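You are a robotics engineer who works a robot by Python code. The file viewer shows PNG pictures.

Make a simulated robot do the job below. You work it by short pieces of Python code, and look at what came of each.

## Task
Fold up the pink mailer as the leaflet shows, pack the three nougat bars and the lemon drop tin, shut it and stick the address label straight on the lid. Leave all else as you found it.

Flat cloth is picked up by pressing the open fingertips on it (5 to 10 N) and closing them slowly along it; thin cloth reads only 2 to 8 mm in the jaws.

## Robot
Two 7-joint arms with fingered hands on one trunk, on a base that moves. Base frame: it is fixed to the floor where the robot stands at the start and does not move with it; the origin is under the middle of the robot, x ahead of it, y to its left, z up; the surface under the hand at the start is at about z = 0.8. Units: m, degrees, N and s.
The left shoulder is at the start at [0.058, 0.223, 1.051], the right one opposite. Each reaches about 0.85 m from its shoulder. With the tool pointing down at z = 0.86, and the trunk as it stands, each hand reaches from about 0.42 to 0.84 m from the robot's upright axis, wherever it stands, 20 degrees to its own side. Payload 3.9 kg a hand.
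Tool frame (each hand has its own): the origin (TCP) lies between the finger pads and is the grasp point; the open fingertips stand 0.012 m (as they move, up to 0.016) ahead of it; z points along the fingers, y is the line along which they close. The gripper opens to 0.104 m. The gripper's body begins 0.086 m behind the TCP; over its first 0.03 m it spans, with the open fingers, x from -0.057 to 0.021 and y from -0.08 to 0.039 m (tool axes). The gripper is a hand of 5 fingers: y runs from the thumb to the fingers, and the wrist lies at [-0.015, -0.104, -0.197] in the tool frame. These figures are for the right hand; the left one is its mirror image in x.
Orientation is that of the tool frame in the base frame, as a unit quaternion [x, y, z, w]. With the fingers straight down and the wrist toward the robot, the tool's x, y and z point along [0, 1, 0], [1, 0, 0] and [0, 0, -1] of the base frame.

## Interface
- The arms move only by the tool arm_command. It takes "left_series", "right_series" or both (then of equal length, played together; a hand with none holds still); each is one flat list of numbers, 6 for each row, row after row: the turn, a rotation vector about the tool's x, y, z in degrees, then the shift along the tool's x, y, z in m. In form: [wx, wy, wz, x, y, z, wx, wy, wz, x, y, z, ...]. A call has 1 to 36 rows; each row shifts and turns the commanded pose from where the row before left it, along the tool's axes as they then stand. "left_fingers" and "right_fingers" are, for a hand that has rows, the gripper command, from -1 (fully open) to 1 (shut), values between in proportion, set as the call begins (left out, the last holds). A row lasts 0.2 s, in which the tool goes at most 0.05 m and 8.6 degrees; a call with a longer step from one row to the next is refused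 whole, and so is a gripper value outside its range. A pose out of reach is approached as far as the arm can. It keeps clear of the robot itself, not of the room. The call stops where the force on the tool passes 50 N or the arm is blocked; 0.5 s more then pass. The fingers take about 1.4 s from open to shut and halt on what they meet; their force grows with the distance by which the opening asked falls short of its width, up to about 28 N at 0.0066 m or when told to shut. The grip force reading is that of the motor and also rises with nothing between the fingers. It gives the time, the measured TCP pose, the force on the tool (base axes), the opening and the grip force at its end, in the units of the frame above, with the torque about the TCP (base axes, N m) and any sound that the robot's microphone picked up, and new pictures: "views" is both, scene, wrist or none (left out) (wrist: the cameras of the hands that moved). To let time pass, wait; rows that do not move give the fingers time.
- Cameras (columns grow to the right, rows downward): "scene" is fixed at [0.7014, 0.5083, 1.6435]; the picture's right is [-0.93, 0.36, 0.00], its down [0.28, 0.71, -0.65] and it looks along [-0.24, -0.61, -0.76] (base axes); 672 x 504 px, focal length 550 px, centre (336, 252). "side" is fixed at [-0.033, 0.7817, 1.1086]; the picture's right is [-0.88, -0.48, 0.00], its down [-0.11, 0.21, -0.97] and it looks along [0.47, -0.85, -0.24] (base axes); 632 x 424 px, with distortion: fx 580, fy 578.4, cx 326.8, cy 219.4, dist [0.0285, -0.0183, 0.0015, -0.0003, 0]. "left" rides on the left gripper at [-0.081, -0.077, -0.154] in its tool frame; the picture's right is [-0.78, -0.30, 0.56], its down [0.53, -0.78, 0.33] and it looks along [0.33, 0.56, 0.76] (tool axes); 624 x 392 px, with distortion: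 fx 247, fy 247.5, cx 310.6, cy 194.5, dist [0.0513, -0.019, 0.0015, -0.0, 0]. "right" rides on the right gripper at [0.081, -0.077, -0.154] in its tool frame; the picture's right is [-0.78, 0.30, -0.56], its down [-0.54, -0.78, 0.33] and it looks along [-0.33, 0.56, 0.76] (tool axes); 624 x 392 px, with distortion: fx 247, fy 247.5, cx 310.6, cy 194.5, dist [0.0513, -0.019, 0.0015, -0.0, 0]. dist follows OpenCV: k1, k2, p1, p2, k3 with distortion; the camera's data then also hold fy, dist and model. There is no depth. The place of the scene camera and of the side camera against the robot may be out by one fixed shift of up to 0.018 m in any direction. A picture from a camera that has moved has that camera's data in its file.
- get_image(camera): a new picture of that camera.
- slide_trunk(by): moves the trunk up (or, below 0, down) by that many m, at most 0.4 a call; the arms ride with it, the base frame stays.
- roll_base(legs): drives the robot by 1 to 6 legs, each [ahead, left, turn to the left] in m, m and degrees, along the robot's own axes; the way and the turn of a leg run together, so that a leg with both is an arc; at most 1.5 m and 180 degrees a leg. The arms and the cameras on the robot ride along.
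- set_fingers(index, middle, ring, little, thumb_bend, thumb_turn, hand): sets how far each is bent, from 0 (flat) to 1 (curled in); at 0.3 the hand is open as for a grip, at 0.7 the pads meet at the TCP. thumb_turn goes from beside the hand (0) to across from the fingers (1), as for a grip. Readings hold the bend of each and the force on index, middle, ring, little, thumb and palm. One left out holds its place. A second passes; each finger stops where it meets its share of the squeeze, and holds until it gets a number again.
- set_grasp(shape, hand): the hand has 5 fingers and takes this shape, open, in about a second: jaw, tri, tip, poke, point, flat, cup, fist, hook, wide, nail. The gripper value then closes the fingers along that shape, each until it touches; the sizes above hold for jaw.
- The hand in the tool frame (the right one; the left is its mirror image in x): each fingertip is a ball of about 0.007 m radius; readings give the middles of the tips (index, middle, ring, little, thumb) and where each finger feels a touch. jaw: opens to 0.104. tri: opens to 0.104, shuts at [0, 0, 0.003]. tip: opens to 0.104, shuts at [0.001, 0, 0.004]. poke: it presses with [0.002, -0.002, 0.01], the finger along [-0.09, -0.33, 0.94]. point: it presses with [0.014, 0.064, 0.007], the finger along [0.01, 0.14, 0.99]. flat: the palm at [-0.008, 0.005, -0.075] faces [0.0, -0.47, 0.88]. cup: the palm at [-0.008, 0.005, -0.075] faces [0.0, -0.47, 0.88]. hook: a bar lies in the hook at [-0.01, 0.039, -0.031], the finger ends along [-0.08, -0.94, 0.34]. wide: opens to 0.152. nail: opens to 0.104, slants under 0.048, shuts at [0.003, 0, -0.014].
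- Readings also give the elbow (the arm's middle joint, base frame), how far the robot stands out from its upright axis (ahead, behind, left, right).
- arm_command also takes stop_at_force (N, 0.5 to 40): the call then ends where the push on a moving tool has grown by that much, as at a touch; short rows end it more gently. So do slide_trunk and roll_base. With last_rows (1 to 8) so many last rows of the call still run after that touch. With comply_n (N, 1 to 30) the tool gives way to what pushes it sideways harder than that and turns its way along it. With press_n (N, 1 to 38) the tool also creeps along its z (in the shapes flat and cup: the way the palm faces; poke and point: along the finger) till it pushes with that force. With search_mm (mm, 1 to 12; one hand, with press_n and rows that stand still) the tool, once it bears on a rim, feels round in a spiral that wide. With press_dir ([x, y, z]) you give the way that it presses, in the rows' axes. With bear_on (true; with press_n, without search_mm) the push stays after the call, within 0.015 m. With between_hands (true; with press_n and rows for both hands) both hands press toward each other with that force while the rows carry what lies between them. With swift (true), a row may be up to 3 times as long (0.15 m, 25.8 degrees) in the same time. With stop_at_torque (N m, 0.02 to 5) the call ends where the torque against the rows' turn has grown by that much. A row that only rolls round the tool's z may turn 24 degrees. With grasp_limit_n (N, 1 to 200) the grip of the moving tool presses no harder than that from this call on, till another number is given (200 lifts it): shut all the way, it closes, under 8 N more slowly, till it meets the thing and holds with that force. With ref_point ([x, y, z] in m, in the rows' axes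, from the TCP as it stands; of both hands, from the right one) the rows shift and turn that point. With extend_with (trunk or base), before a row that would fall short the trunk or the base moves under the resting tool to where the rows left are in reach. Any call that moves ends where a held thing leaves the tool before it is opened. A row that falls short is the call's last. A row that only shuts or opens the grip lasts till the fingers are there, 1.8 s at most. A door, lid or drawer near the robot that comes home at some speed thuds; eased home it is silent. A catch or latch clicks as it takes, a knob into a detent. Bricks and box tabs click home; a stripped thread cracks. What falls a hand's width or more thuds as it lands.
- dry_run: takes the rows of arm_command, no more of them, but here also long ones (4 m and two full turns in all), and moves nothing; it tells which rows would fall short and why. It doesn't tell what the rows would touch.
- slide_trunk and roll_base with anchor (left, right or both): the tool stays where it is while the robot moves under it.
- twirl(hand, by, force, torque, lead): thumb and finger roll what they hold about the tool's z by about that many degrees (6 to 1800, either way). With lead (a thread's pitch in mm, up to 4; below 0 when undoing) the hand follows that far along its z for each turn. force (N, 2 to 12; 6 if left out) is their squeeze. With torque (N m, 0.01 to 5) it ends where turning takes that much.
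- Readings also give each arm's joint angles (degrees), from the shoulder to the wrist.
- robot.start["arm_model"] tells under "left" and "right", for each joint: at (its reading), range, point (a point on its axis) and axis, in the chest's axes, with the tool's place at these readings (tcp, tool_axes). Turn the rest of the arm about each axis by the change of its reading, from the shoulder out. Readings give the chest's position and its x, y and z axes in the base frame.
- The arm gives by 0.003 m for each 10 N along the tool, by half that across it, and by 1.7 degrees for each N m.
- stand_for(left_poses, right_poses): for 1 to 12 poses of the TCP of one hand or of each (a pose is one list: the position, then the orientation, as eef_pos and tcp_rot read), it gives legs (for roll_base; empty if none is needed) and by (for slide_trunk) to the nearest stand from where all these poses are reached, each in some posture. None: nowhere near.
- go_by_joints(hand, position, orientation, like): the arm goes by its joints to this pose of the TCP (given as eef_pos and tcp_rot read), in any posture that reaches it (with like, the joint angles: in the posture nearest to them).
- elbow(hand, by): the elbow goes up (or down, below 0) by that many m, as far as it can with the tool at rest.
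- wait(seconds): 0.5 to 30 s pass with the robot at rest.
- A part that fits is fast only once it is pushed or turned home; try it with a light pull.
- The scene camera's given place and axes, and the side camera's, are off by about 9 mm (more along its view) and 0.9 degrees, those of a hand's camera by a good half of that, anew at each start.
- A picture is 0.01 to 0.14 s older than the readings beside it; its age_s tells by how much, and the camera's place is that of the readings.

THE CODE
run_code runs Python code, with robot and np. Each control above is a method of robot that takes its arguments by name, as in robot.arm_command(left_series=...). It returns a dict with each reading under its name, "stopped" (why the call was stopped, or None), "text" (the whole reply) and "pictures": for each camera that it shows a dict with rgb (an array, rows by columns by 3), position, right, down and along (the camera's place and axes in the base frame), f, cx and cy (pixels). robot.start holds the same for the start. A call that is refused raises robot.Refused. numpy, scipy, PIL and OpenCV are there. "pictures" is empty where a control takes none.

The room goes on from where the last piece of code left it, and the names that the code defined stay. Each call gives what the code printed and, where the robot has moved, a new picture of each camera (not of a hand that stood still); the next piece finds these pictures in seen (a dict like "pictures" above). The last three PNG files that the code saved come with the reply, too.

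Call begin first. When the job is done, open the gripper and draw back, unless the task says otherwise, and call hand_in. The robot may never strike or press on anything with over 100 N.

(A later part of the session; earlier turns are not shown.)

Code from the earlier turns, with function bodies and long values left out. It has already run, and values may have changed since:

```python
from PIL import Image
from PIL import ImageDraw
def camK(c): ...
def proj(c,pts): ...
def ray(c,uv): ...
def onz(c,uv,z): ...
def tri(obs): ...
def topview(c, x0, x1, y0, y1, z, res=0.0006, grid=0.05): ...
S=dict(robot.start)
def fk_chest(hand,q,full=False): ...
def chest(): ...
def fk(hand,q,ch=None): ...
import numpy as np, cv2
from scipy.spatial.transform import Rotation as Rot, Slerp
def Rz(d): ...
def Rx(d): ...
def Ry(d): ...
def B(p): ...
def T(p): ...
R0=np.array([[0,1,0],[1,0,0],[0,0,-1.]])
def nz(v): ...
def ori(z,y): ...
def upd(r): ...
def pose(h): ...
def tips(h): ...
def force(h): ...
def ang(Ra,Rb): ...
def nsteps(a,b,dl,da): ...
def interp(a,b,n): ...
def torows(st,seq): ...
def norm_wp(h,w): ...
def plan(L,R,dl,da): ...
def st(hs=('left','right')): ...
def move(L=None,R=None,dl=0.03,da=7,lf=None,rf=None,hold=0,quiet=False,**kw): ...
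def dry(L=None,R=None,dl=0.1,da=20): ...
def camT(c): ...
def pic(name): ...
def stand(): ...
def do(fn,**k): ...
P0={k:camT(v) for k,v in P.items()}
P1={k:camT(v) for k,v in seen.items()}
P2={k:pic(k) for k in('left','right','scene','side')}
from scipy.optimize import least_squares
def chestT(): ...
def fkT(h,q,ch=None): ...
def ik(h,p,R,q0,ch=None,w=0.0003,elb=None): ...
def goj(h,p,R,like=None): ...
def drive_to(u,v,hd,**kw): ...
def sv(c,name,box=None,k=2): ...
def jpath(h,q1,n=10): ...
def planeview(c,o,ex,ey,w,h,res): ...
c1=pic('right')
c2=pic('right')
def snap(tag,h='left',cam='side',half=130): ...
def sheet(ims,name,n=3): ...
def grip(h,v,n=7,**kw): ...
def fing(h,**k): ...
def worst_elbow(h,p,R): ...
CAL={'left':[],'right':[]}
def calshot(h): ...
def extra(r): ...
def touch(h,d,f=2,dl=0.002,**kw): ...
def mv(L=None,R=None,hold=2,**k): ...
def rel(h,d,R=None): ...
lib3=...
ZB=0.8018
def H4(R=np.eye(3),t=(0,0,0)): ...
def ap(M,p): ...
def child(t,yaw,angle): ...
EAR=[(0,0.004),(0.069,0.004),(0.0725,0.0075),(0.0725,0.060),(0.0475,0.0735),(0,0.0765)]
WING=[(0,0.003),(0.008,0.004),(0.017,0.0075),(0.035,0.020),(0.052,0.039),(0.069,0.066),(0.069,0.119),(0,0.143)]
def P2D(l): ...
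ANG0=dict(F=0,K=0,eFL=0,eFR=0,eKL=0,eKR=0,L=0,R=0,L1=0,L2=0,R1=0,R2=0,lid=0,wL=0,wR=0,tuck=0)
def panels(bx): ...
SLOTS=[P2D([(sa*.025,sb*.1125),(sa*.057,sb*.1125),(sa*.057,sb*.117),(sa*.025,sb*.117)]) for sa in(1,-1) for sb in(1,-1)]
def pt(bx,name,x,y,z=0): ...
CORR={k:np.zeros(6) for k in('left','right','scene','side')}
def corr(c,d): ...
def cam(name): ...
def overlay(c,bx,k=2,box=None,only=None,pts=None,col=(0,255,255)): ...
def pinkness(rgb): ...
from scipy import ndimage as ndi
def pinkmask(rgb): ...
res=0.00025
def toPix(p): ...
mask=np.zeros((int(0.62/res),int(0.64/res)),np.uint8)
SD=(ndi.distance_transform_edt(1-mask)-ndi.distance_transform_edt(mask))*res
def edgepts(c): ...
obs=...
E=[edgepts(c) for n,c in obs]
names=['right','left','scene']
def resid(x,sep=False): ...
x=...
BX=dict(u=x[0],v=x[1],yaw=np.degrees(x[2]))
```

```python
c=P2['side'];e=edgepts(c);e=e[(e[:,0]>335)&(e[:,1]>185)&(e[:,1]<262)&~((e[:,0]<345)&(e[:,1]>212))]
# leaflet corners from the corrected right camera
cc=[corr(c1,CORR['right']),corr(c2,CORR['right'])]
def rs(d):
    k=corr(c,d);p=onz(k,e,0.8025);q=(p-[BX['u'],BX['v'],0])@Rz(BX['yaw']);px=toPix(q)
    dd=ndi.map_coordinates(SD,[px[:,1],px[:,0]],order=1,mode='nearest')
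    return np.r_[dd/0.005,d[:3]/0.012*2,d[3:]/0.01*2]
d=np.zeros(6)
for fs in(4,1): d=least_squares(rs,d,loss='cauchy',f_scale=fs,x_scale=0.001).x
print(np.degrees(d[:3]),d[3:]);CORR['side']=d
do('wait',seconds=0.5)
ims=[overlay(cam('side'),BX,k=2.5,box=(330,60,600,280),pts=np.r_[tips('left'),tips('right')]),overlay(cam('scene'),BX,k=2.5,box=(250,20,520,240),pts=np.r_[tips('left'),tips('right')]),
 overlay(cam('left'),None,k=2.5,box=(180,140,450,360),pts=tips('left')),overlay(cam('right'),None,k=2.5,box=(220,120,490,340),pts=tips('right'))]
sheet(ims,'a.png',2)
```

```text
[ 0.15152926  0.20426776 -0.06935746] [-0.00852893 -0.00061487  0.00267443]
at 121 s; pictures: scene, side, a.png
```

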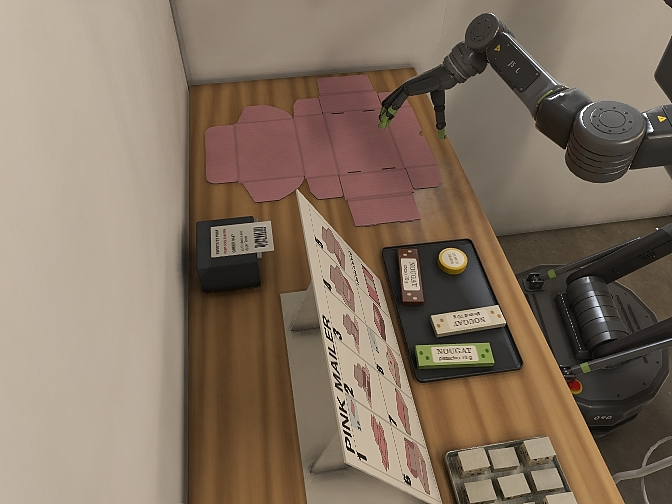

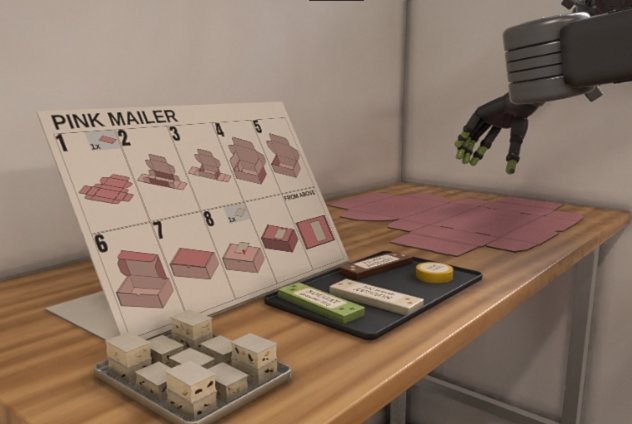

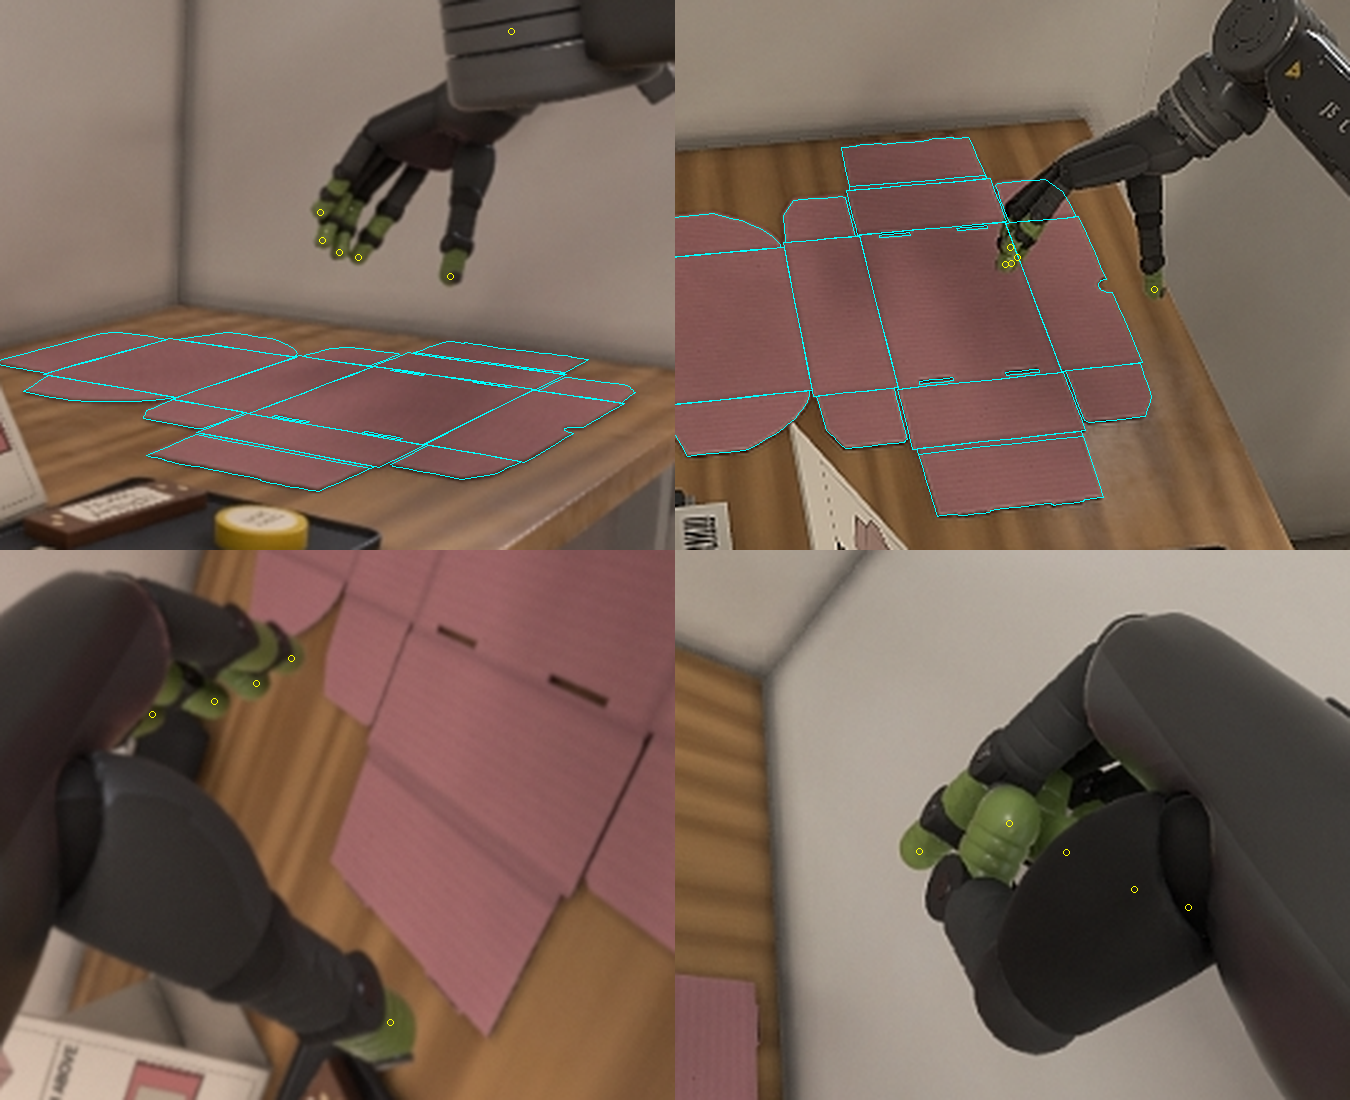

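```python
mv(R=([0.36,-0.5,1.0],Rz(-10)@Ry(-10)@R0))
do('set_grasp',shape='nail',hand='left');grip('left',0.1,8)
c=cam('right');print(c['position'],c['along'],c['right'],c['down'])
p,v=ray(c,[[110,200]]);tgt=p+v[0]*0.11;print(tgt)
print(S['left_fingertips'],S['left_finger_gap'])
```

```text
R p [ 0.3617 -0.5003  1.    ] z [ 0.17 -0.03 -0.98] y [ 0.97 -0.17  0.18] F [0. 0. 0.] gap 0.0 ff [0.0, 0.0, 0.0, 0.0, 0.1, 0.1] elb [-0.07 -0.57  1.14] q [82, 38, -71, 69, 52, -58, 36]
[ 0.27386041 -0.39226116  1.13543257] [ 0.61333247 -0.44863036 -0.6500416 ] [ 0.04385356 -0.80240718  0.59516349] [-0.78860646 -0.39353973 -0.47246834]
[ 0.32232178 -0.37682292  1.03789716]
[[-0.0005, 0.0309, -0.0136], [0.0094, -0.0041, -0.0476], [0.0236, -0.0072, -0.0555], [0.0366, -0.008, -0.0623], [-0.001, -0.0308, -0.0141]] 0.0466
at 126 s; pictures: scene, right, left, side
```

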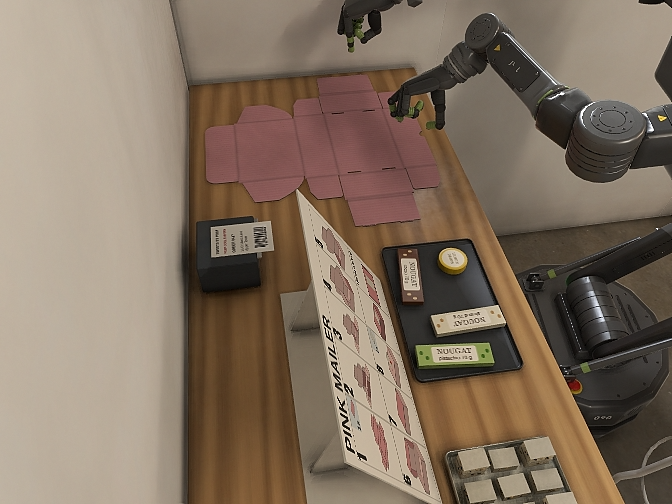

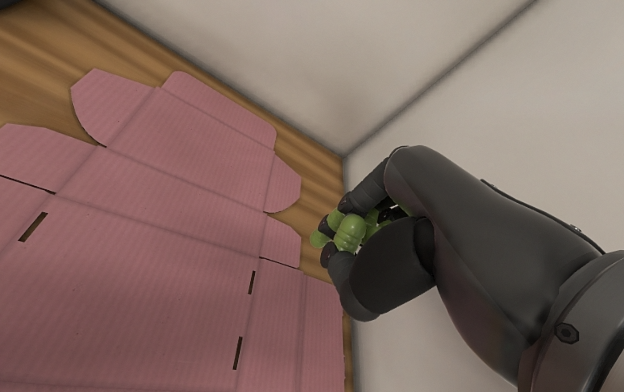

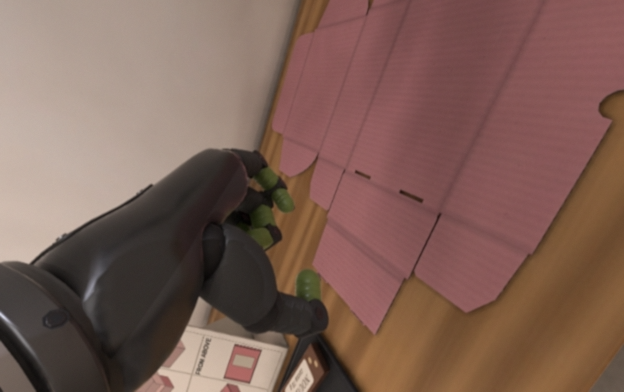

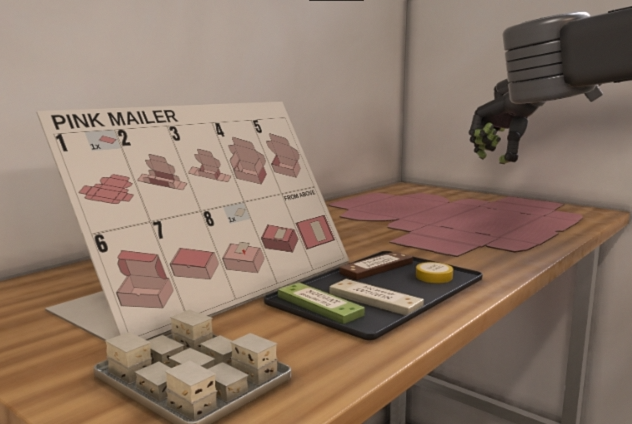

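```python
x_=nz([0.3,0.1,-0.95]);z_=nz([0.3,-0.95,0]);z_=nz(z_-x_*(z_@x_));Rh=np.c_[x_,np.cross(z_,x_),z_]
mv(L=([0.28,-0.25,1.02],Rh))
mv(L=([0.32,-0.375,1.04],Rh))
c=cam('right');overlay(c,None,k=4,box=(0,60,320,320),pts=tips('left')).save('a.png')
```

```text
L p [ 0.2804 -0.251   1.0189] z [ 0.3  -0.95 -0.01] y [0.91 0.28 0.31] F [-0.2 -0.1  0.4] gap 0.0466 ff [0.1, 0.0, 0.0, 0.0, 0.0, 0.0] elb [-0.09  0.1   0.89] q [26, 6, -31, 94, -9, -12, 101]
L p [ 0.3191 -0.3751  1.0409] z [ 0.3  -0.95 -0.01] y [0.9  0.29 0.32] F [-0.5  0.   0.4] gap 0.0466 ff [0.0, 0.0, 0.0, 0.0, 0.0, 0.1] elb [-0.05 -0.02  0.93] q [38, -14, -29, 69, -34, -7, 115]
at 132 s; pictures: scene, left, side, a.png
```

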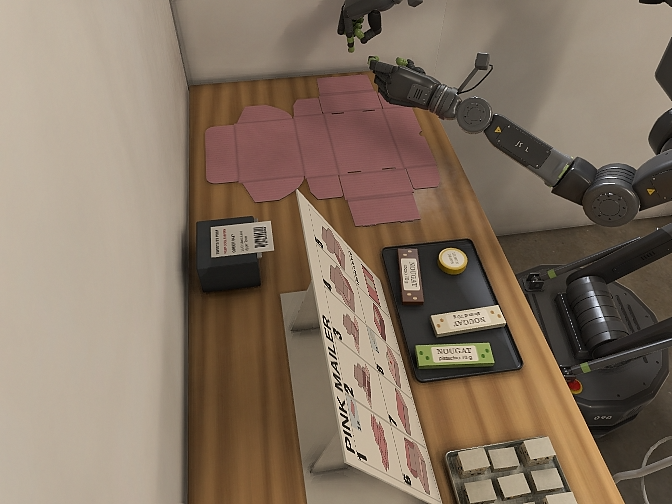

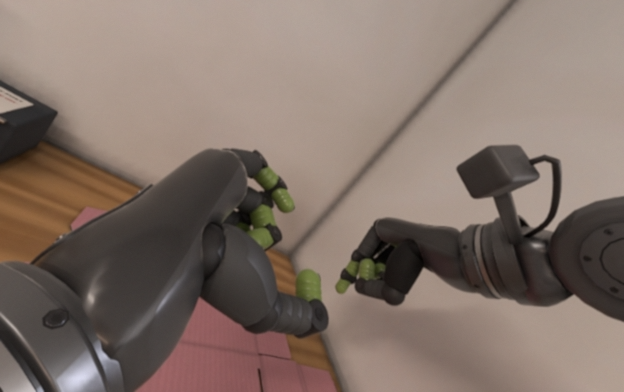

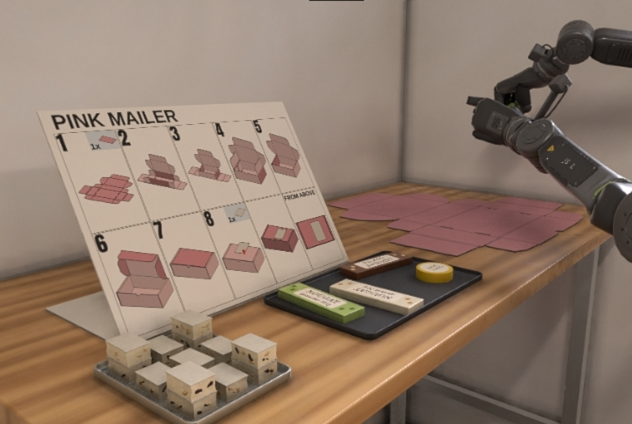

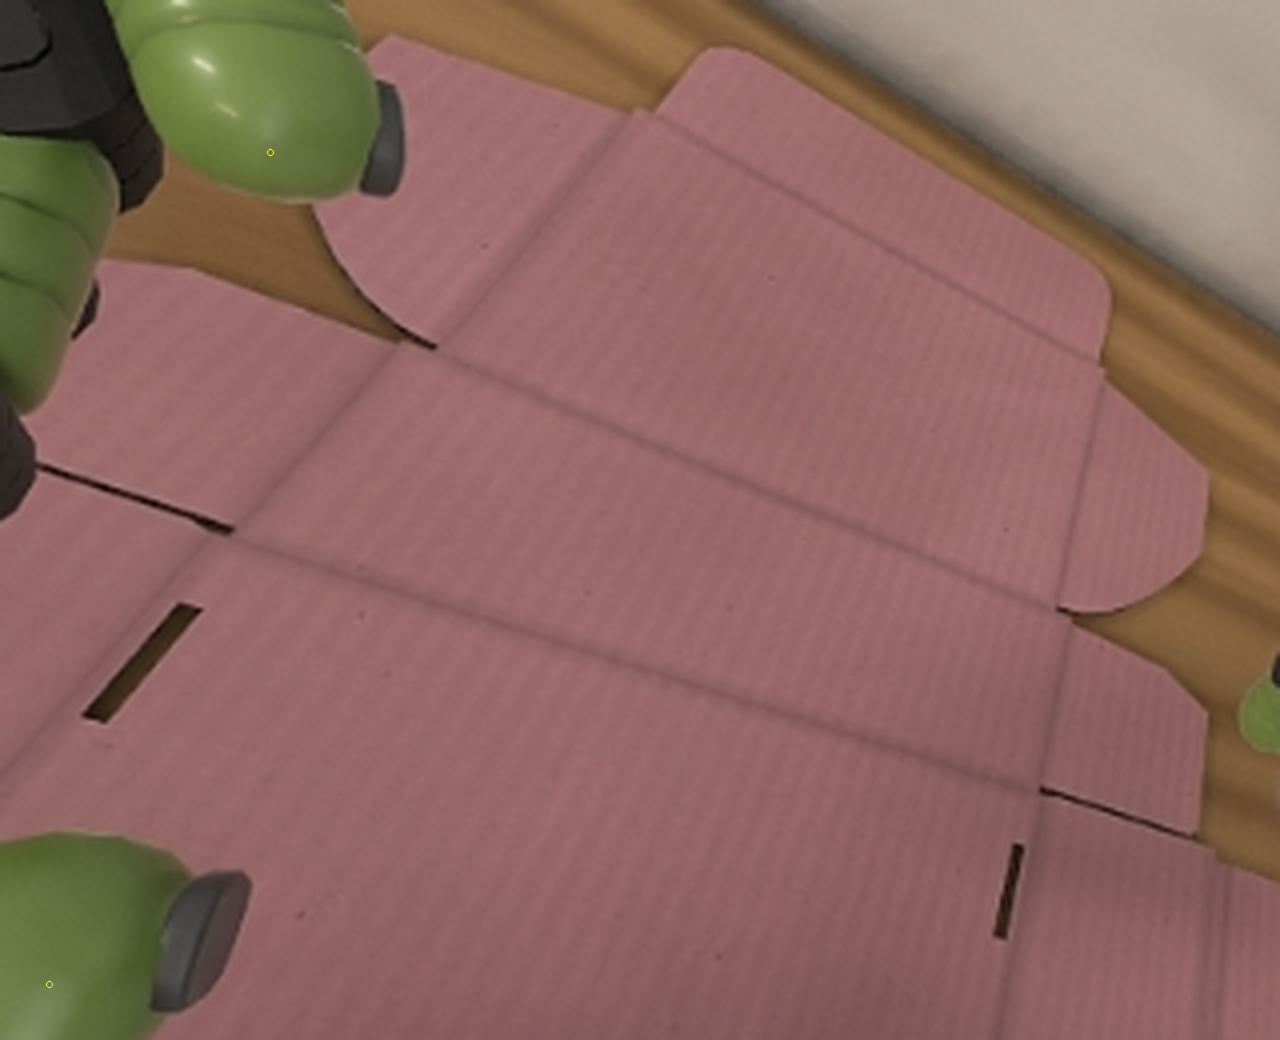

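```python
mv(L=([0.26,-0.22,1.02],Rh))
mv(L=([0.24,-0.12,1.02],Rz(-25)@Ry(-15)@R0),R=([0.33,-0.40,1.02],Rz(-15)@Ry(-15)@R0))
do('set_grasp',shape='jaw',hand='left')
topview(corr(P1['right'],CORR['right']),0.1,0.78,-0.76,0.1,0.801,res=0.0007).save('a.png')
topview(corr(P1['left'],CORR['left']),0.1,0.78,-0.3,0.3,0.801,res=0.0006).save('b.png')
```

```text
L p [ 0.2612 -0.2176  1.0184] z [ 0.3  -0.95 -0.01] y [0.9  0.29 0.32] F [-0.3  0.3  0.5] gap 0.0466 ff [0.0, 0.0, 0.0, 0.0, 0.0, 0.0] elb [-0.09  0.16  0.89] q [26, 18, -38, 101, -31, -15, 132]
  err left [ 0.0012  0.0024 -0.0016] 0.2
L p [ 0.2389 -0.1236  1.0201] z [ 0.23 -0.11 -0.97] y [ 0.88 -0.41  0.26] F [ 0.9 -0.   0. ] gap 0.0466 ff [0.1, 0.0, 0.1, 0.0, 0.0, 0.0] elb [0.05 0.25 1.19] q [94, 41, -92, 115, 44, -64, 70]
R p [ 0.3292 -0.4032  1.0204] z [ 0.25 -0.07 -0.97] y [ 0.93 -0.25  0.26] F [0.1 0.1 0.4] gap 0.0 ff [0.1, 0.1, 0.1, 0.0, 0.0, 0.0] elb [-0.06 -0.56  1.13] q [81, 36, -72, 88, 37, -72, 60]
  err left [-0.0011 -0.0036  0.0001] 0.1
  err right [-0.0008 -0.0032  0.0004] 0.3
at 139 s; pictures: scene, right, left, side, a.png, b.png
```

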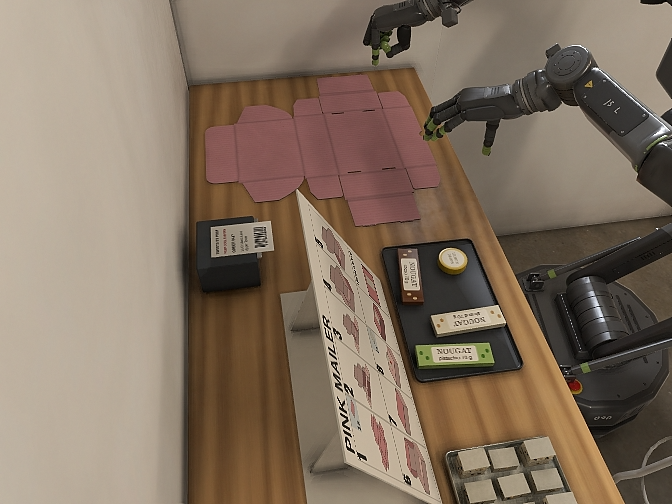

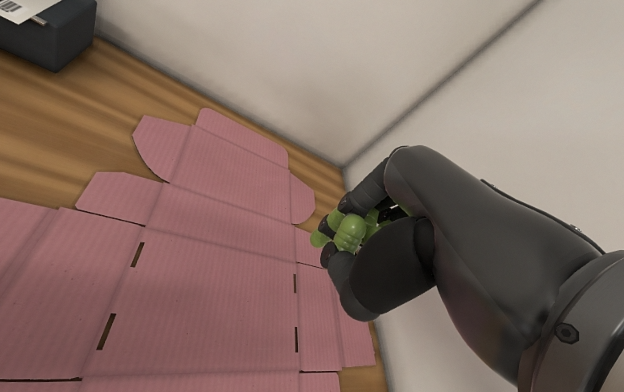

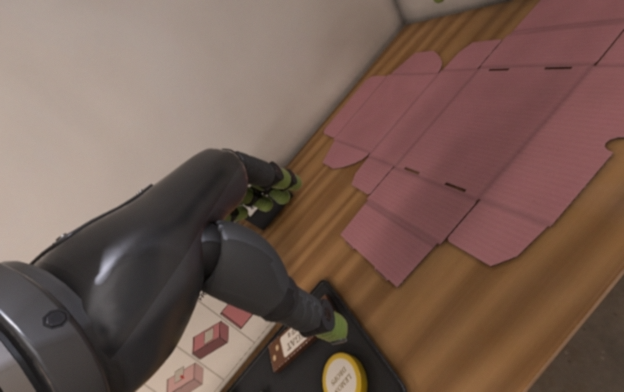

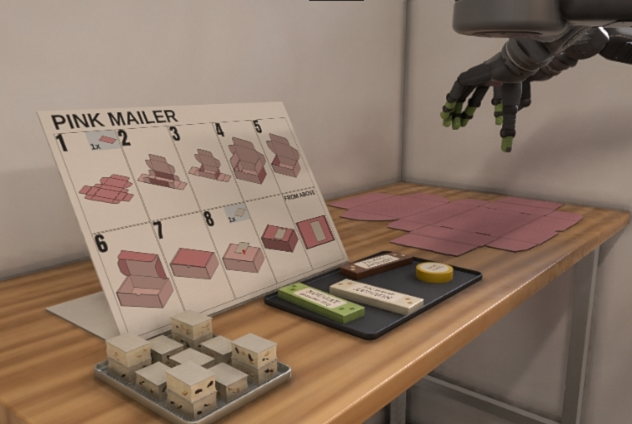

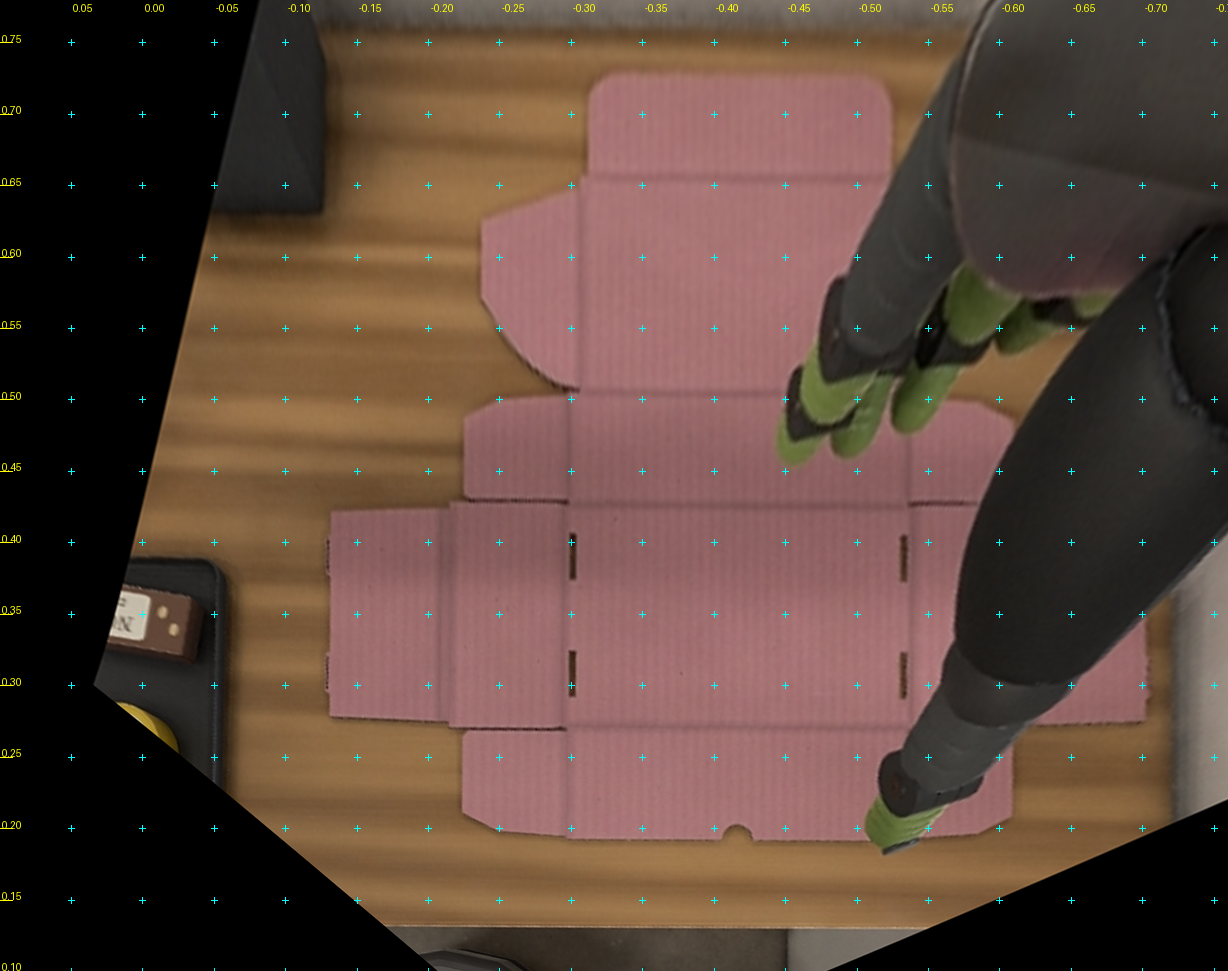

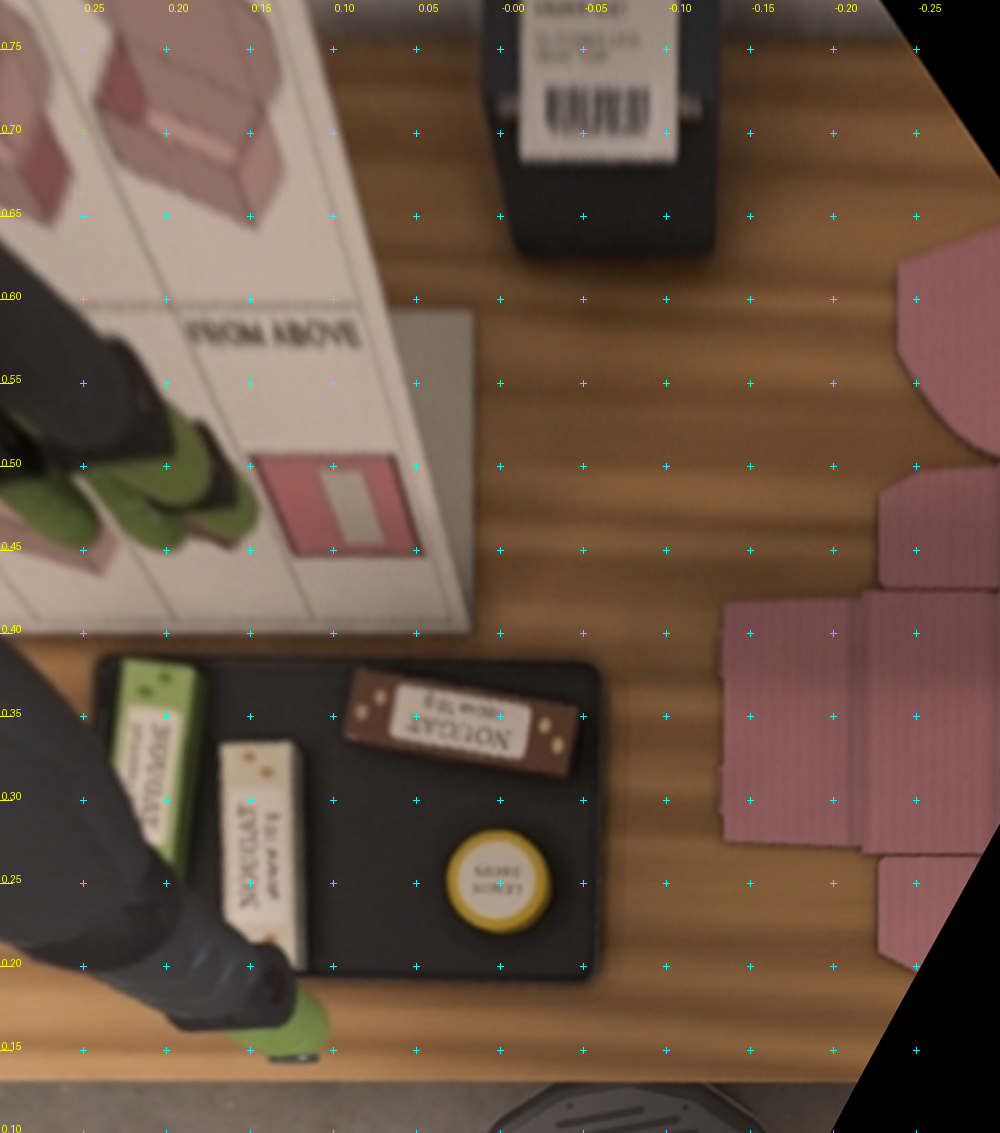

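```python
mv(R=([0.33,-0.33,1.04],Rz(-5)@Ry(-15)@R0))
drive_to(-0.23,-0.10,-21);st()
mv(R=([0.36,-0.56,1.08],Rz(-20)@Ry(-15)@R0))
RL=Rz(-45)@R0
mv(L=[([0.33,-0.38,0.92],RL),([0.34,-0.40,0.83],RL)])
r=touch('left',[0,0,-0.025],5,0.0015);st(['left']);print(S['left_touch'])
```

```text
R p [ 0.3283 -0.3278  1.0402] z [ 0.26 -0.02 -0.97] y [ 0.96 -0.08  0.26] F [-0.5 -1.1  0.5] gap 0.0 ff [0.0, 0.0, 0.0, 0.1, 0.0, 0.0] elb [-0.04 -0.54  1.14] q [85, 31, -73, 89, 41, -71, 56]
  err right [-0.0017  0.0022  0.0002] 0.2
stand (array([-0.22645325, -0.09953454]), np.float64(-21.4)) [0.678, 0.373, 0.485, 0.448]
L p [ 0.2908 -0.2163  1.02  ] z [ 0.2  -0.16 -0.97] y [ 0.76 -0.59  0.26] F [-0.2 -0.  -0.2] gap 0.1035 ff [0.0, 0.0, 0.0, 0.0, 0.0, 0.1] elb [0.19 0.19 1.19] q [95, 41, -91, 115, 44, -65, 69]
R p [ 0.332  -0.4376  1.0403] z [ 0.25 -0.08 -0.97] y [ 0.92 -0.29  0.26] F [0.3 0.5 0.1] gap 0.0 ff [0.0, 0.0, 0.0, 0.0, 0.0, 0.1] elb [-0.07 -0.56  1.14] q [84, 31, -73, 89, 41, -71, 56]
R p [ 0.3595 -0.5602  1.0787] z [ 0.24 -0.09 -0.97] y [ 0.91 -0.33  0.26] F [-0.2  0.6  0.3] gap 0.0 ff [0.1, 0.0, 0.0, 0.0, 0.1, 0.0] elb [-0.08 -0.57  1.16] q [88, 32, -68, 69, 51, -63, 36]
L p [ 0.3418 -0.3991  0.8307] z [ 0.  0. -1.] y [ 0.71 -0.71  0.  ] F [-1.4  0.1  0.6] gap 0.1035 ff [0.0, 0.1, 0.0, 0.0, 0.0, 0.0] elb [ 0.16 -0.04  1.1 ] q [79, -2, -95, 46, 62, -46, 36]
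  err left [0.0018 0.0009 0.0007] 0.1
  >> stopped in row 14 (left hand): the force on the tool changed by as much as was asked; the commanded pose now lies on the row's line, as far along as the tool got
STOPPED stopped in row 14 (left hand): the force on the tool changed by as much as was asked; the commanded pose now lies on the row's line, as far along as the tool got
L p [ 0.3398 -0.4011  0.8154] z [ 0.01 -0.01 -1.  ] y [ 0.71 -0.7   0.01] F [-0.1  0.9  3. ] gap 0.1037 ff [0.0, 2.8, 0.0, 0.1, 0.0, 0.0] elb [ 0.15 -0.04  1.09] q [77, -3, -95, 44, 60, -44, 36]
[None, [0.009, 0.0614, 0.0115], None, None, None]
at 151 s; pictures: scene, right, left, side
```

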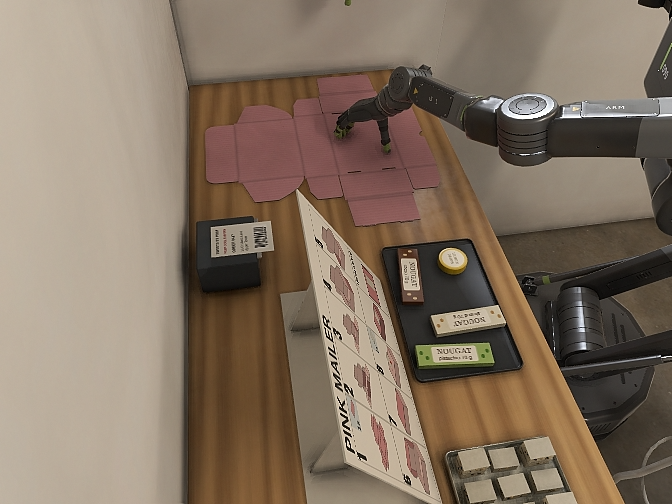

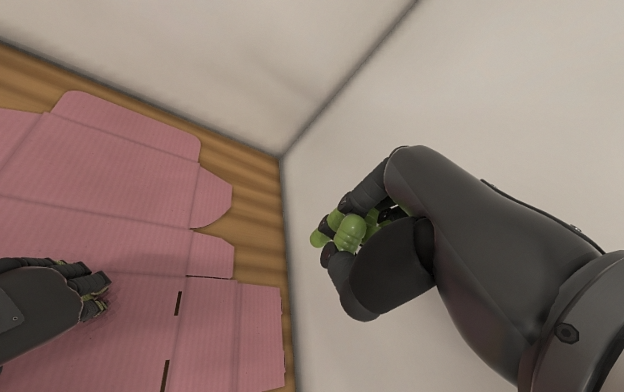

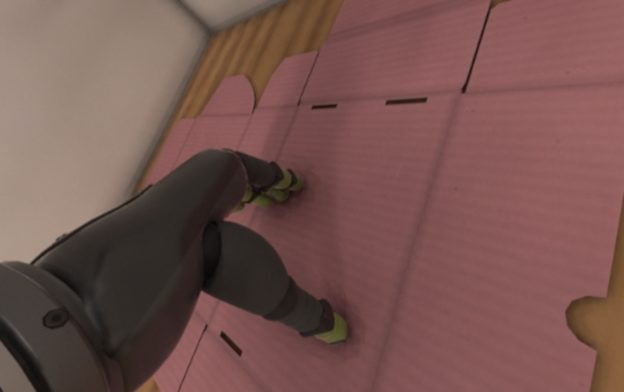

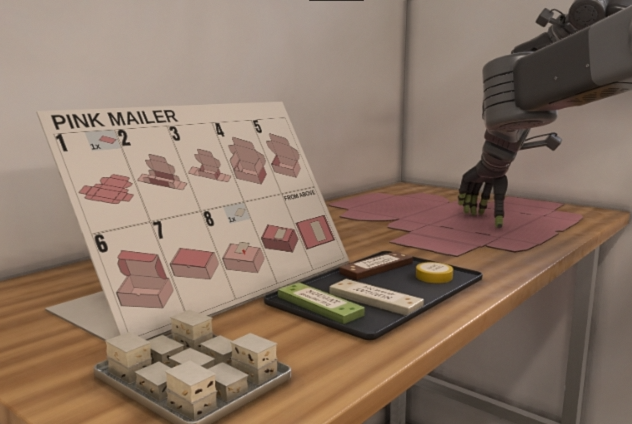

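```python
mv(L=rel('left',[0,0,0]),hold=3,press_n=8);print(S['left_touch'])
mv(L=rel('left',[0,0.04,0]),dl=0.004,press_n=8);print(S['left_touch'])
overlay(cam('scene'),BX,k=3,box=(190,60,480,260)).save('a.png')
```

```text
L p [ 0.3411 -0.4011  0.8132] z [ 0.01 -0.01 -1.  ] y [ 0.71 -0.7   0.01] F [-1.2  2.   6.4] gap 0.1037 ff [0.1, 7.0, 0.0, 0.0, 0.1, 0.0] elb [ 0.15 -0.05  1.09] q [77, -3, -95, 44, 60, -43, 36]
  err left [ 0.0013  0.     -0.0022] 0.4
[None, [0.009, 0.061, 0.0124], None, None, None]
L p [ 0.3405 -0.3648  0.8148] z [ 0.01 -0.02 -1.  ] y [ 0.7  -0.71  0.02] F [-0.  -2.5  7.9] gap 0.1032 ff [0.0, 8.0, 0.0, 0.0, 0.3, 0.0] elb [ 0.17 -0.    1.08] q [77, 6, -95, 57, 56, -44, 41]
  err left [-0.0006 -0.0037  0.0016] 0.8
[None, [0.0084, 0.0599, 0.0121], None, None, None]
at 154 s; pictures: scene, left, side, a.png
```

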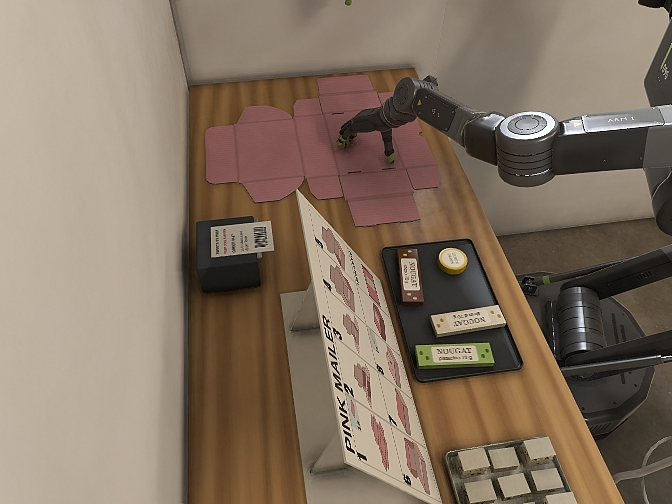

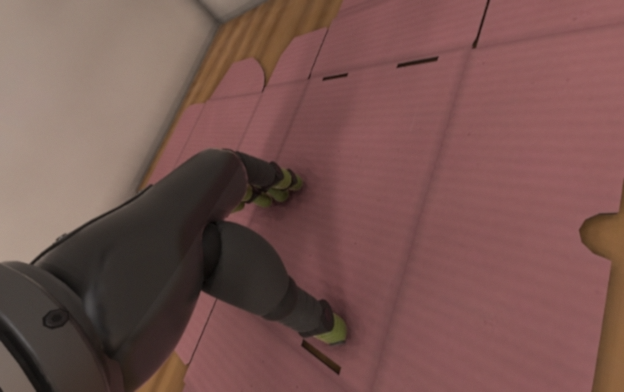

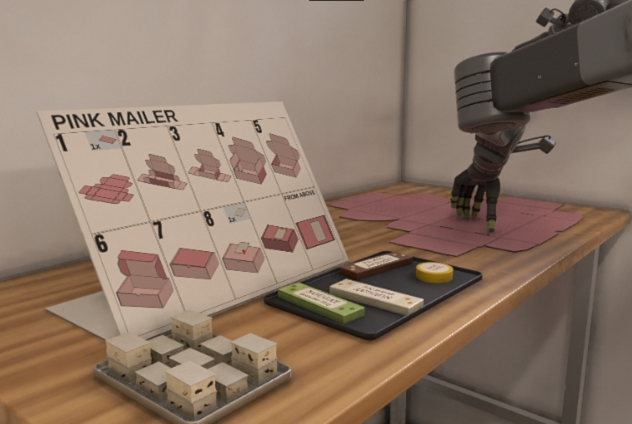

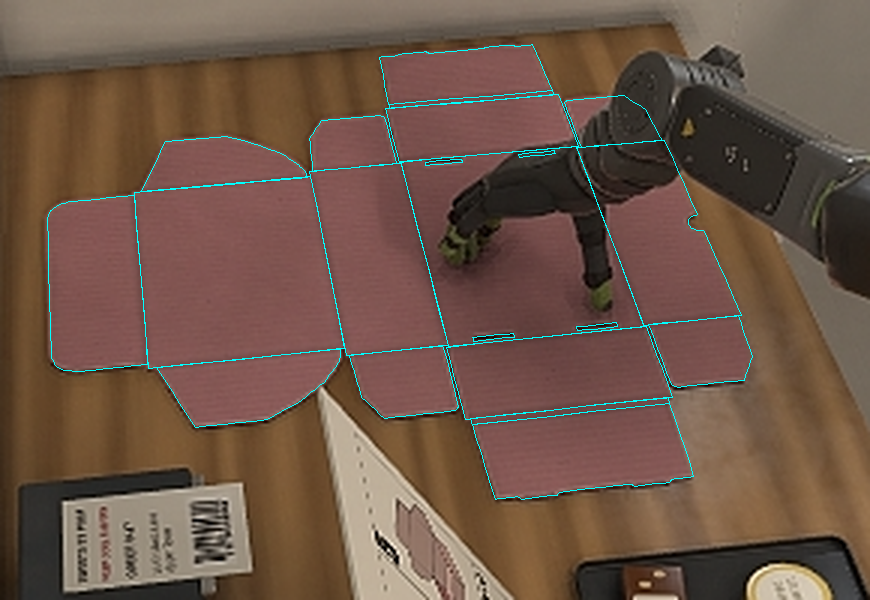

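```python
def setf(h,i=None,m=None,r=None,l=None,tb=None,tt=None,w=1.0):
    k={a:b for a,b in dict(index=i,middle=m,ring=r,little=l,thumb_bend=tb,thumb_turn=tt).items() if b is not None}
    do('set_fingers',hand=h,**k)
    if w: do('wait',seconds=w)
    print(h,'bend',S[h+'_bend'],np.round(S[h+'_fingertips'],4).tolist())
def attip(h,f,p,R):
    t=np.array(S[h+'_fingertips'])[f];t=t if t.ndim==1 else t.mean(0)
    return (np.array(p,float)-R@t,R)
mv(L=rel('left',[0,0,0.04]))
setf('left',0.16,0.1,0.17,0.0,0.75,0.3,w=1.5)
RL=Rz(-45)@Ry(-5)@R0
mv(L=attip('left',[0,1,2],[0.41,-0.41,0.825],RL));print(tips('left').round(4))
r=touch('left',[0,0,-0.025],4,0.0015);st(['left']);print(S['left_touch'])
mv(L=rel('left',[0,0,0]),hold=3,press_n=8);print(S['left_touch'])
mv(L=rel('left',[0,0.04,0]),dl=0.004,press_n=8);print(S['left_touch'])
overlay(cam('scene'),BX,k=3,box=(190,60,480,260)).save('a.png')
```

```text
L p [ 0.3416 -0.3594  0.8477] z [ 0.  0. -1.] y [ 0.71 -0.71  0.  ] F [-0.6 -0.1  0.3] gap 0.0986 ff [0.0, 0.1, 0.0, 0.0, 0.0, 0.0] elb [0.18 0.01 1.1 ] q [80, 8, -93, 61, 58, -49, 41]
  err left [ 0.0011  0.0054 -0.0071] 1.3
left bend [0.16, 0.1, 0.17, 0.0, 0.85, 0.19] [[-0.0081, 0.0771, -0.0055], [0.0116, 0.0918, -0.0084], [0.0298, 0.0774, -0.0071], [0.0528, 0.0758, -0.037], [-0.0691, 0.0071, -0.0253]]
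L p [ 0.3444 -0.3624  0.8126] z [ 0.06 -0.06 -1.  ] y [ 0.7  -0.71  0.09] F [ 0.5 -0.8 -0.6] gap 0.0786 ff [0.0, 0.1, 0.1, 0.0, 0.0, 0.1] elb [0.17 0.02 1.08] q [74, 8, -94, 60, 48, -42, 46]
  err left [-0.0003 -0.002   0.0017] 0.4
[[ 0.3922 -0.4224  0.8249]
 [ 0.4164 -0.4188  0.829 ]
 [ 0.4193 -0.3959  0.8265]
 [ 0.4327 -0.3768  0.8561]
 [ 0.2998 -0.4141  0.8384]]
  >> stopped in row 15 (left hand): the force on the tool changed by as much as was asked; the commanded pose now lies on the row's line, as far along as the tool got
STOPPED stopped in row 15 (left hand): the force on the tool changed by as much as was asked; the commanded pose now lies on the row's line, as far along as the tool got
L p [ 0.3454 -0.364   0.7935] z [ 0.07 -0.07 -0.99] y [ 0.7  -0.71  0.1 ] F [2.2 0.3 2.9] gap 0.0797 ff [0.3, 0.3, 1.8, 0.0, 0.0, 0.1] elb [0.17 0.01 1.07] q [72, 7, -94, 57, 46, -39, 46]
[None, None, [0.0289, 0.0757, -0.0018], None, None]
L p [ 0.347  -0.3657  0.792 ] z [ 0.08 -0.07 -0.99] y [ 0.7  -0.7   0.11] F [ 0.8 -1.3  6.9] gap 0.0797 ff [1.6, 1.5, 4.0, 0.0, 0.0, 0.0] elb [0.16 0.01 1.07] q [72, 7, -94, 56, 45, -39, 47]
  err left [ 0.0015 -0.0016 -0.0015] 0.5
[[-0.0087, 0.0791, -0.0033], [0.0108, 0.0909, -0.0009], [0.0296, 0.0771, -0.0024], None, None]
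L p [ 0.3472 -0.3249  0.7893] z [ 0.09 -0.08 -0.99] y [ 0.7  -0.7   0.12] F [-0.2 -1.4  9.2] gap 0.0797 ff [1.9, 3.4, 3.8, 0.1, 0.0, 0.1] elb [0.17 0.05 1.06] q [71, 14, -93, 66, 41, -40, 50]
  err left [ 0.0003  0.0008 -0.0027] 0.8
[[-0.0086, 0.0792, -0.0041], [0.0055, 0.0928, -0.0018], [0.0305, 0.0766, -0.0041], None, None]
at 167 s; pictures: scene, left, side, a.png
```

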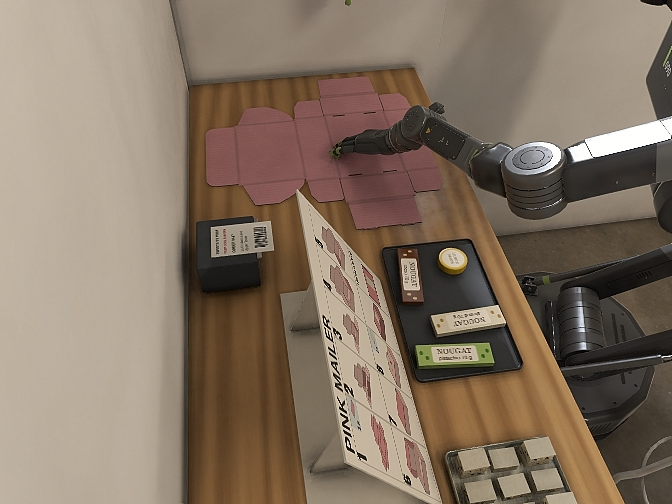

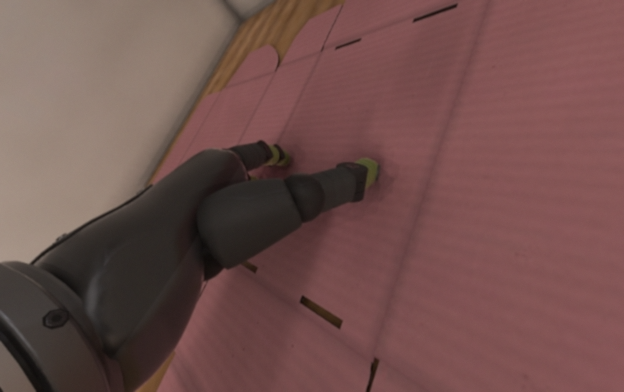

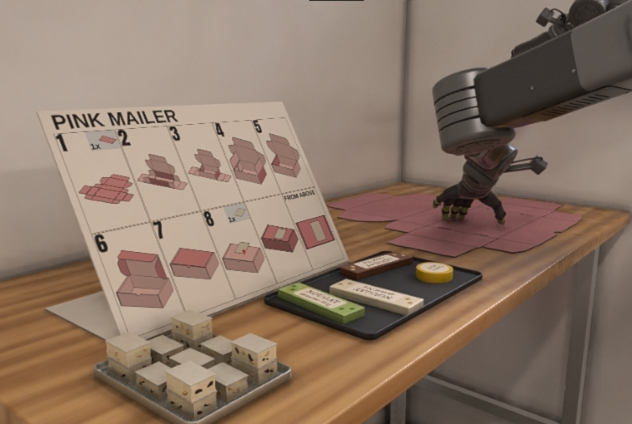

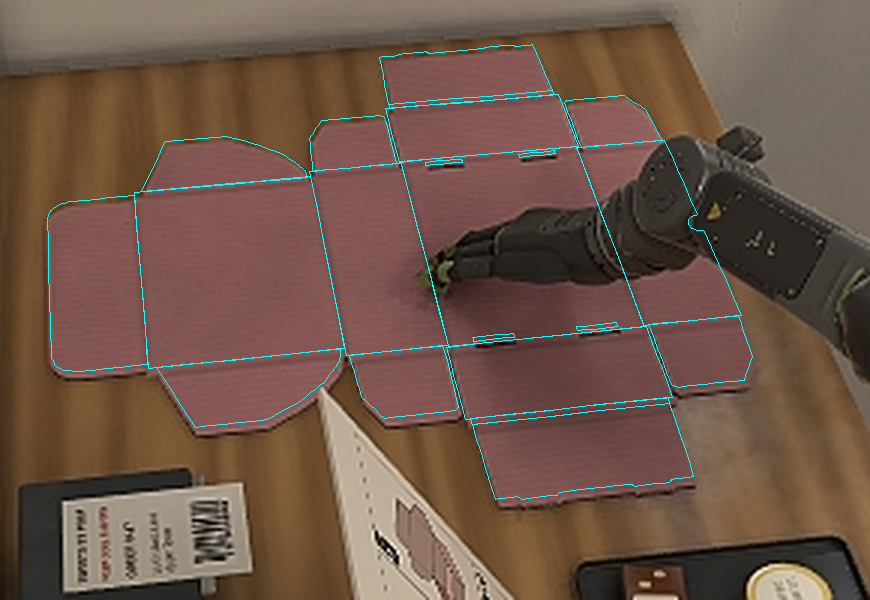

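```python
def fitflat(cs,bx,only=None):
    Es=[edgepts(c) for c in cs]
    def f(x):
        o=[]
        for c,e in zip(cs,Es):
            p=onz(c,e,0.8025);q=(p-[x[0],x[1],0])@Rz(np.degrees(x[2]));px=toPix(q)
            o.append(ndi.map_coordinates(SD,[px[:,1],px[:,0]],order=1,mode='nearest')/0.001)
        return np.concatenate(o)
    x=np.array([bx['u'],bx['v'],np.radians(bx['yaw'])])
    for fs in(10,3,1): x=least_squares(f,x,loss='cauchy',f_scale=fs,x_scale=0.001).x
    b=dict(bx);b.update(u=x[0],v=x[1],yaw=np.degrees(x[2]));print({k:round(float(v),4) for k,v in b.items()});return b
BX=fitflat([cam('scene'),cam('right'),cam('left')],BX)
do('set_grasp',shape='nail',hand='right');grip('right',0.1,8);print(S['right_fingertips'])
setf('right',i=0.0,w=1.5)
RR=Rz(-5)@R0
tg=attip('right',4,[0.172,-0.47,0.83],RR);print(tg[0],worst_elbow('right',*tg))
```

```text
{'u': 0.3468, 'v': -0.4058, 'yaw': -0.3018}
[[0.0009, 0.0301, -0.0142], [-0.0093, -0.003, -0.0471], [-0.0251, -0.0075, -0.0546], [-0.0367, -0.0088, -0.0616], [0.0008, -0.0314, -0.0134]]
right bend [0.02, 0.93, 0.95, 0.96, 0.39, 1.0] [[0.0118, 0.0939, -0.0213], [-0.0093, -0.003, -0.0471], [-0.0251, -0.0075, -0.0546], [-0.0367, -0.0088, -0.0616], [0.0008, -0.0314, -0.0134]]
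[ 0.20321079 -0.47353365  0.8166    ] (np.float64(-0.61), np.float64(0.45))
at 175 s; pictures: scene, right, side
```

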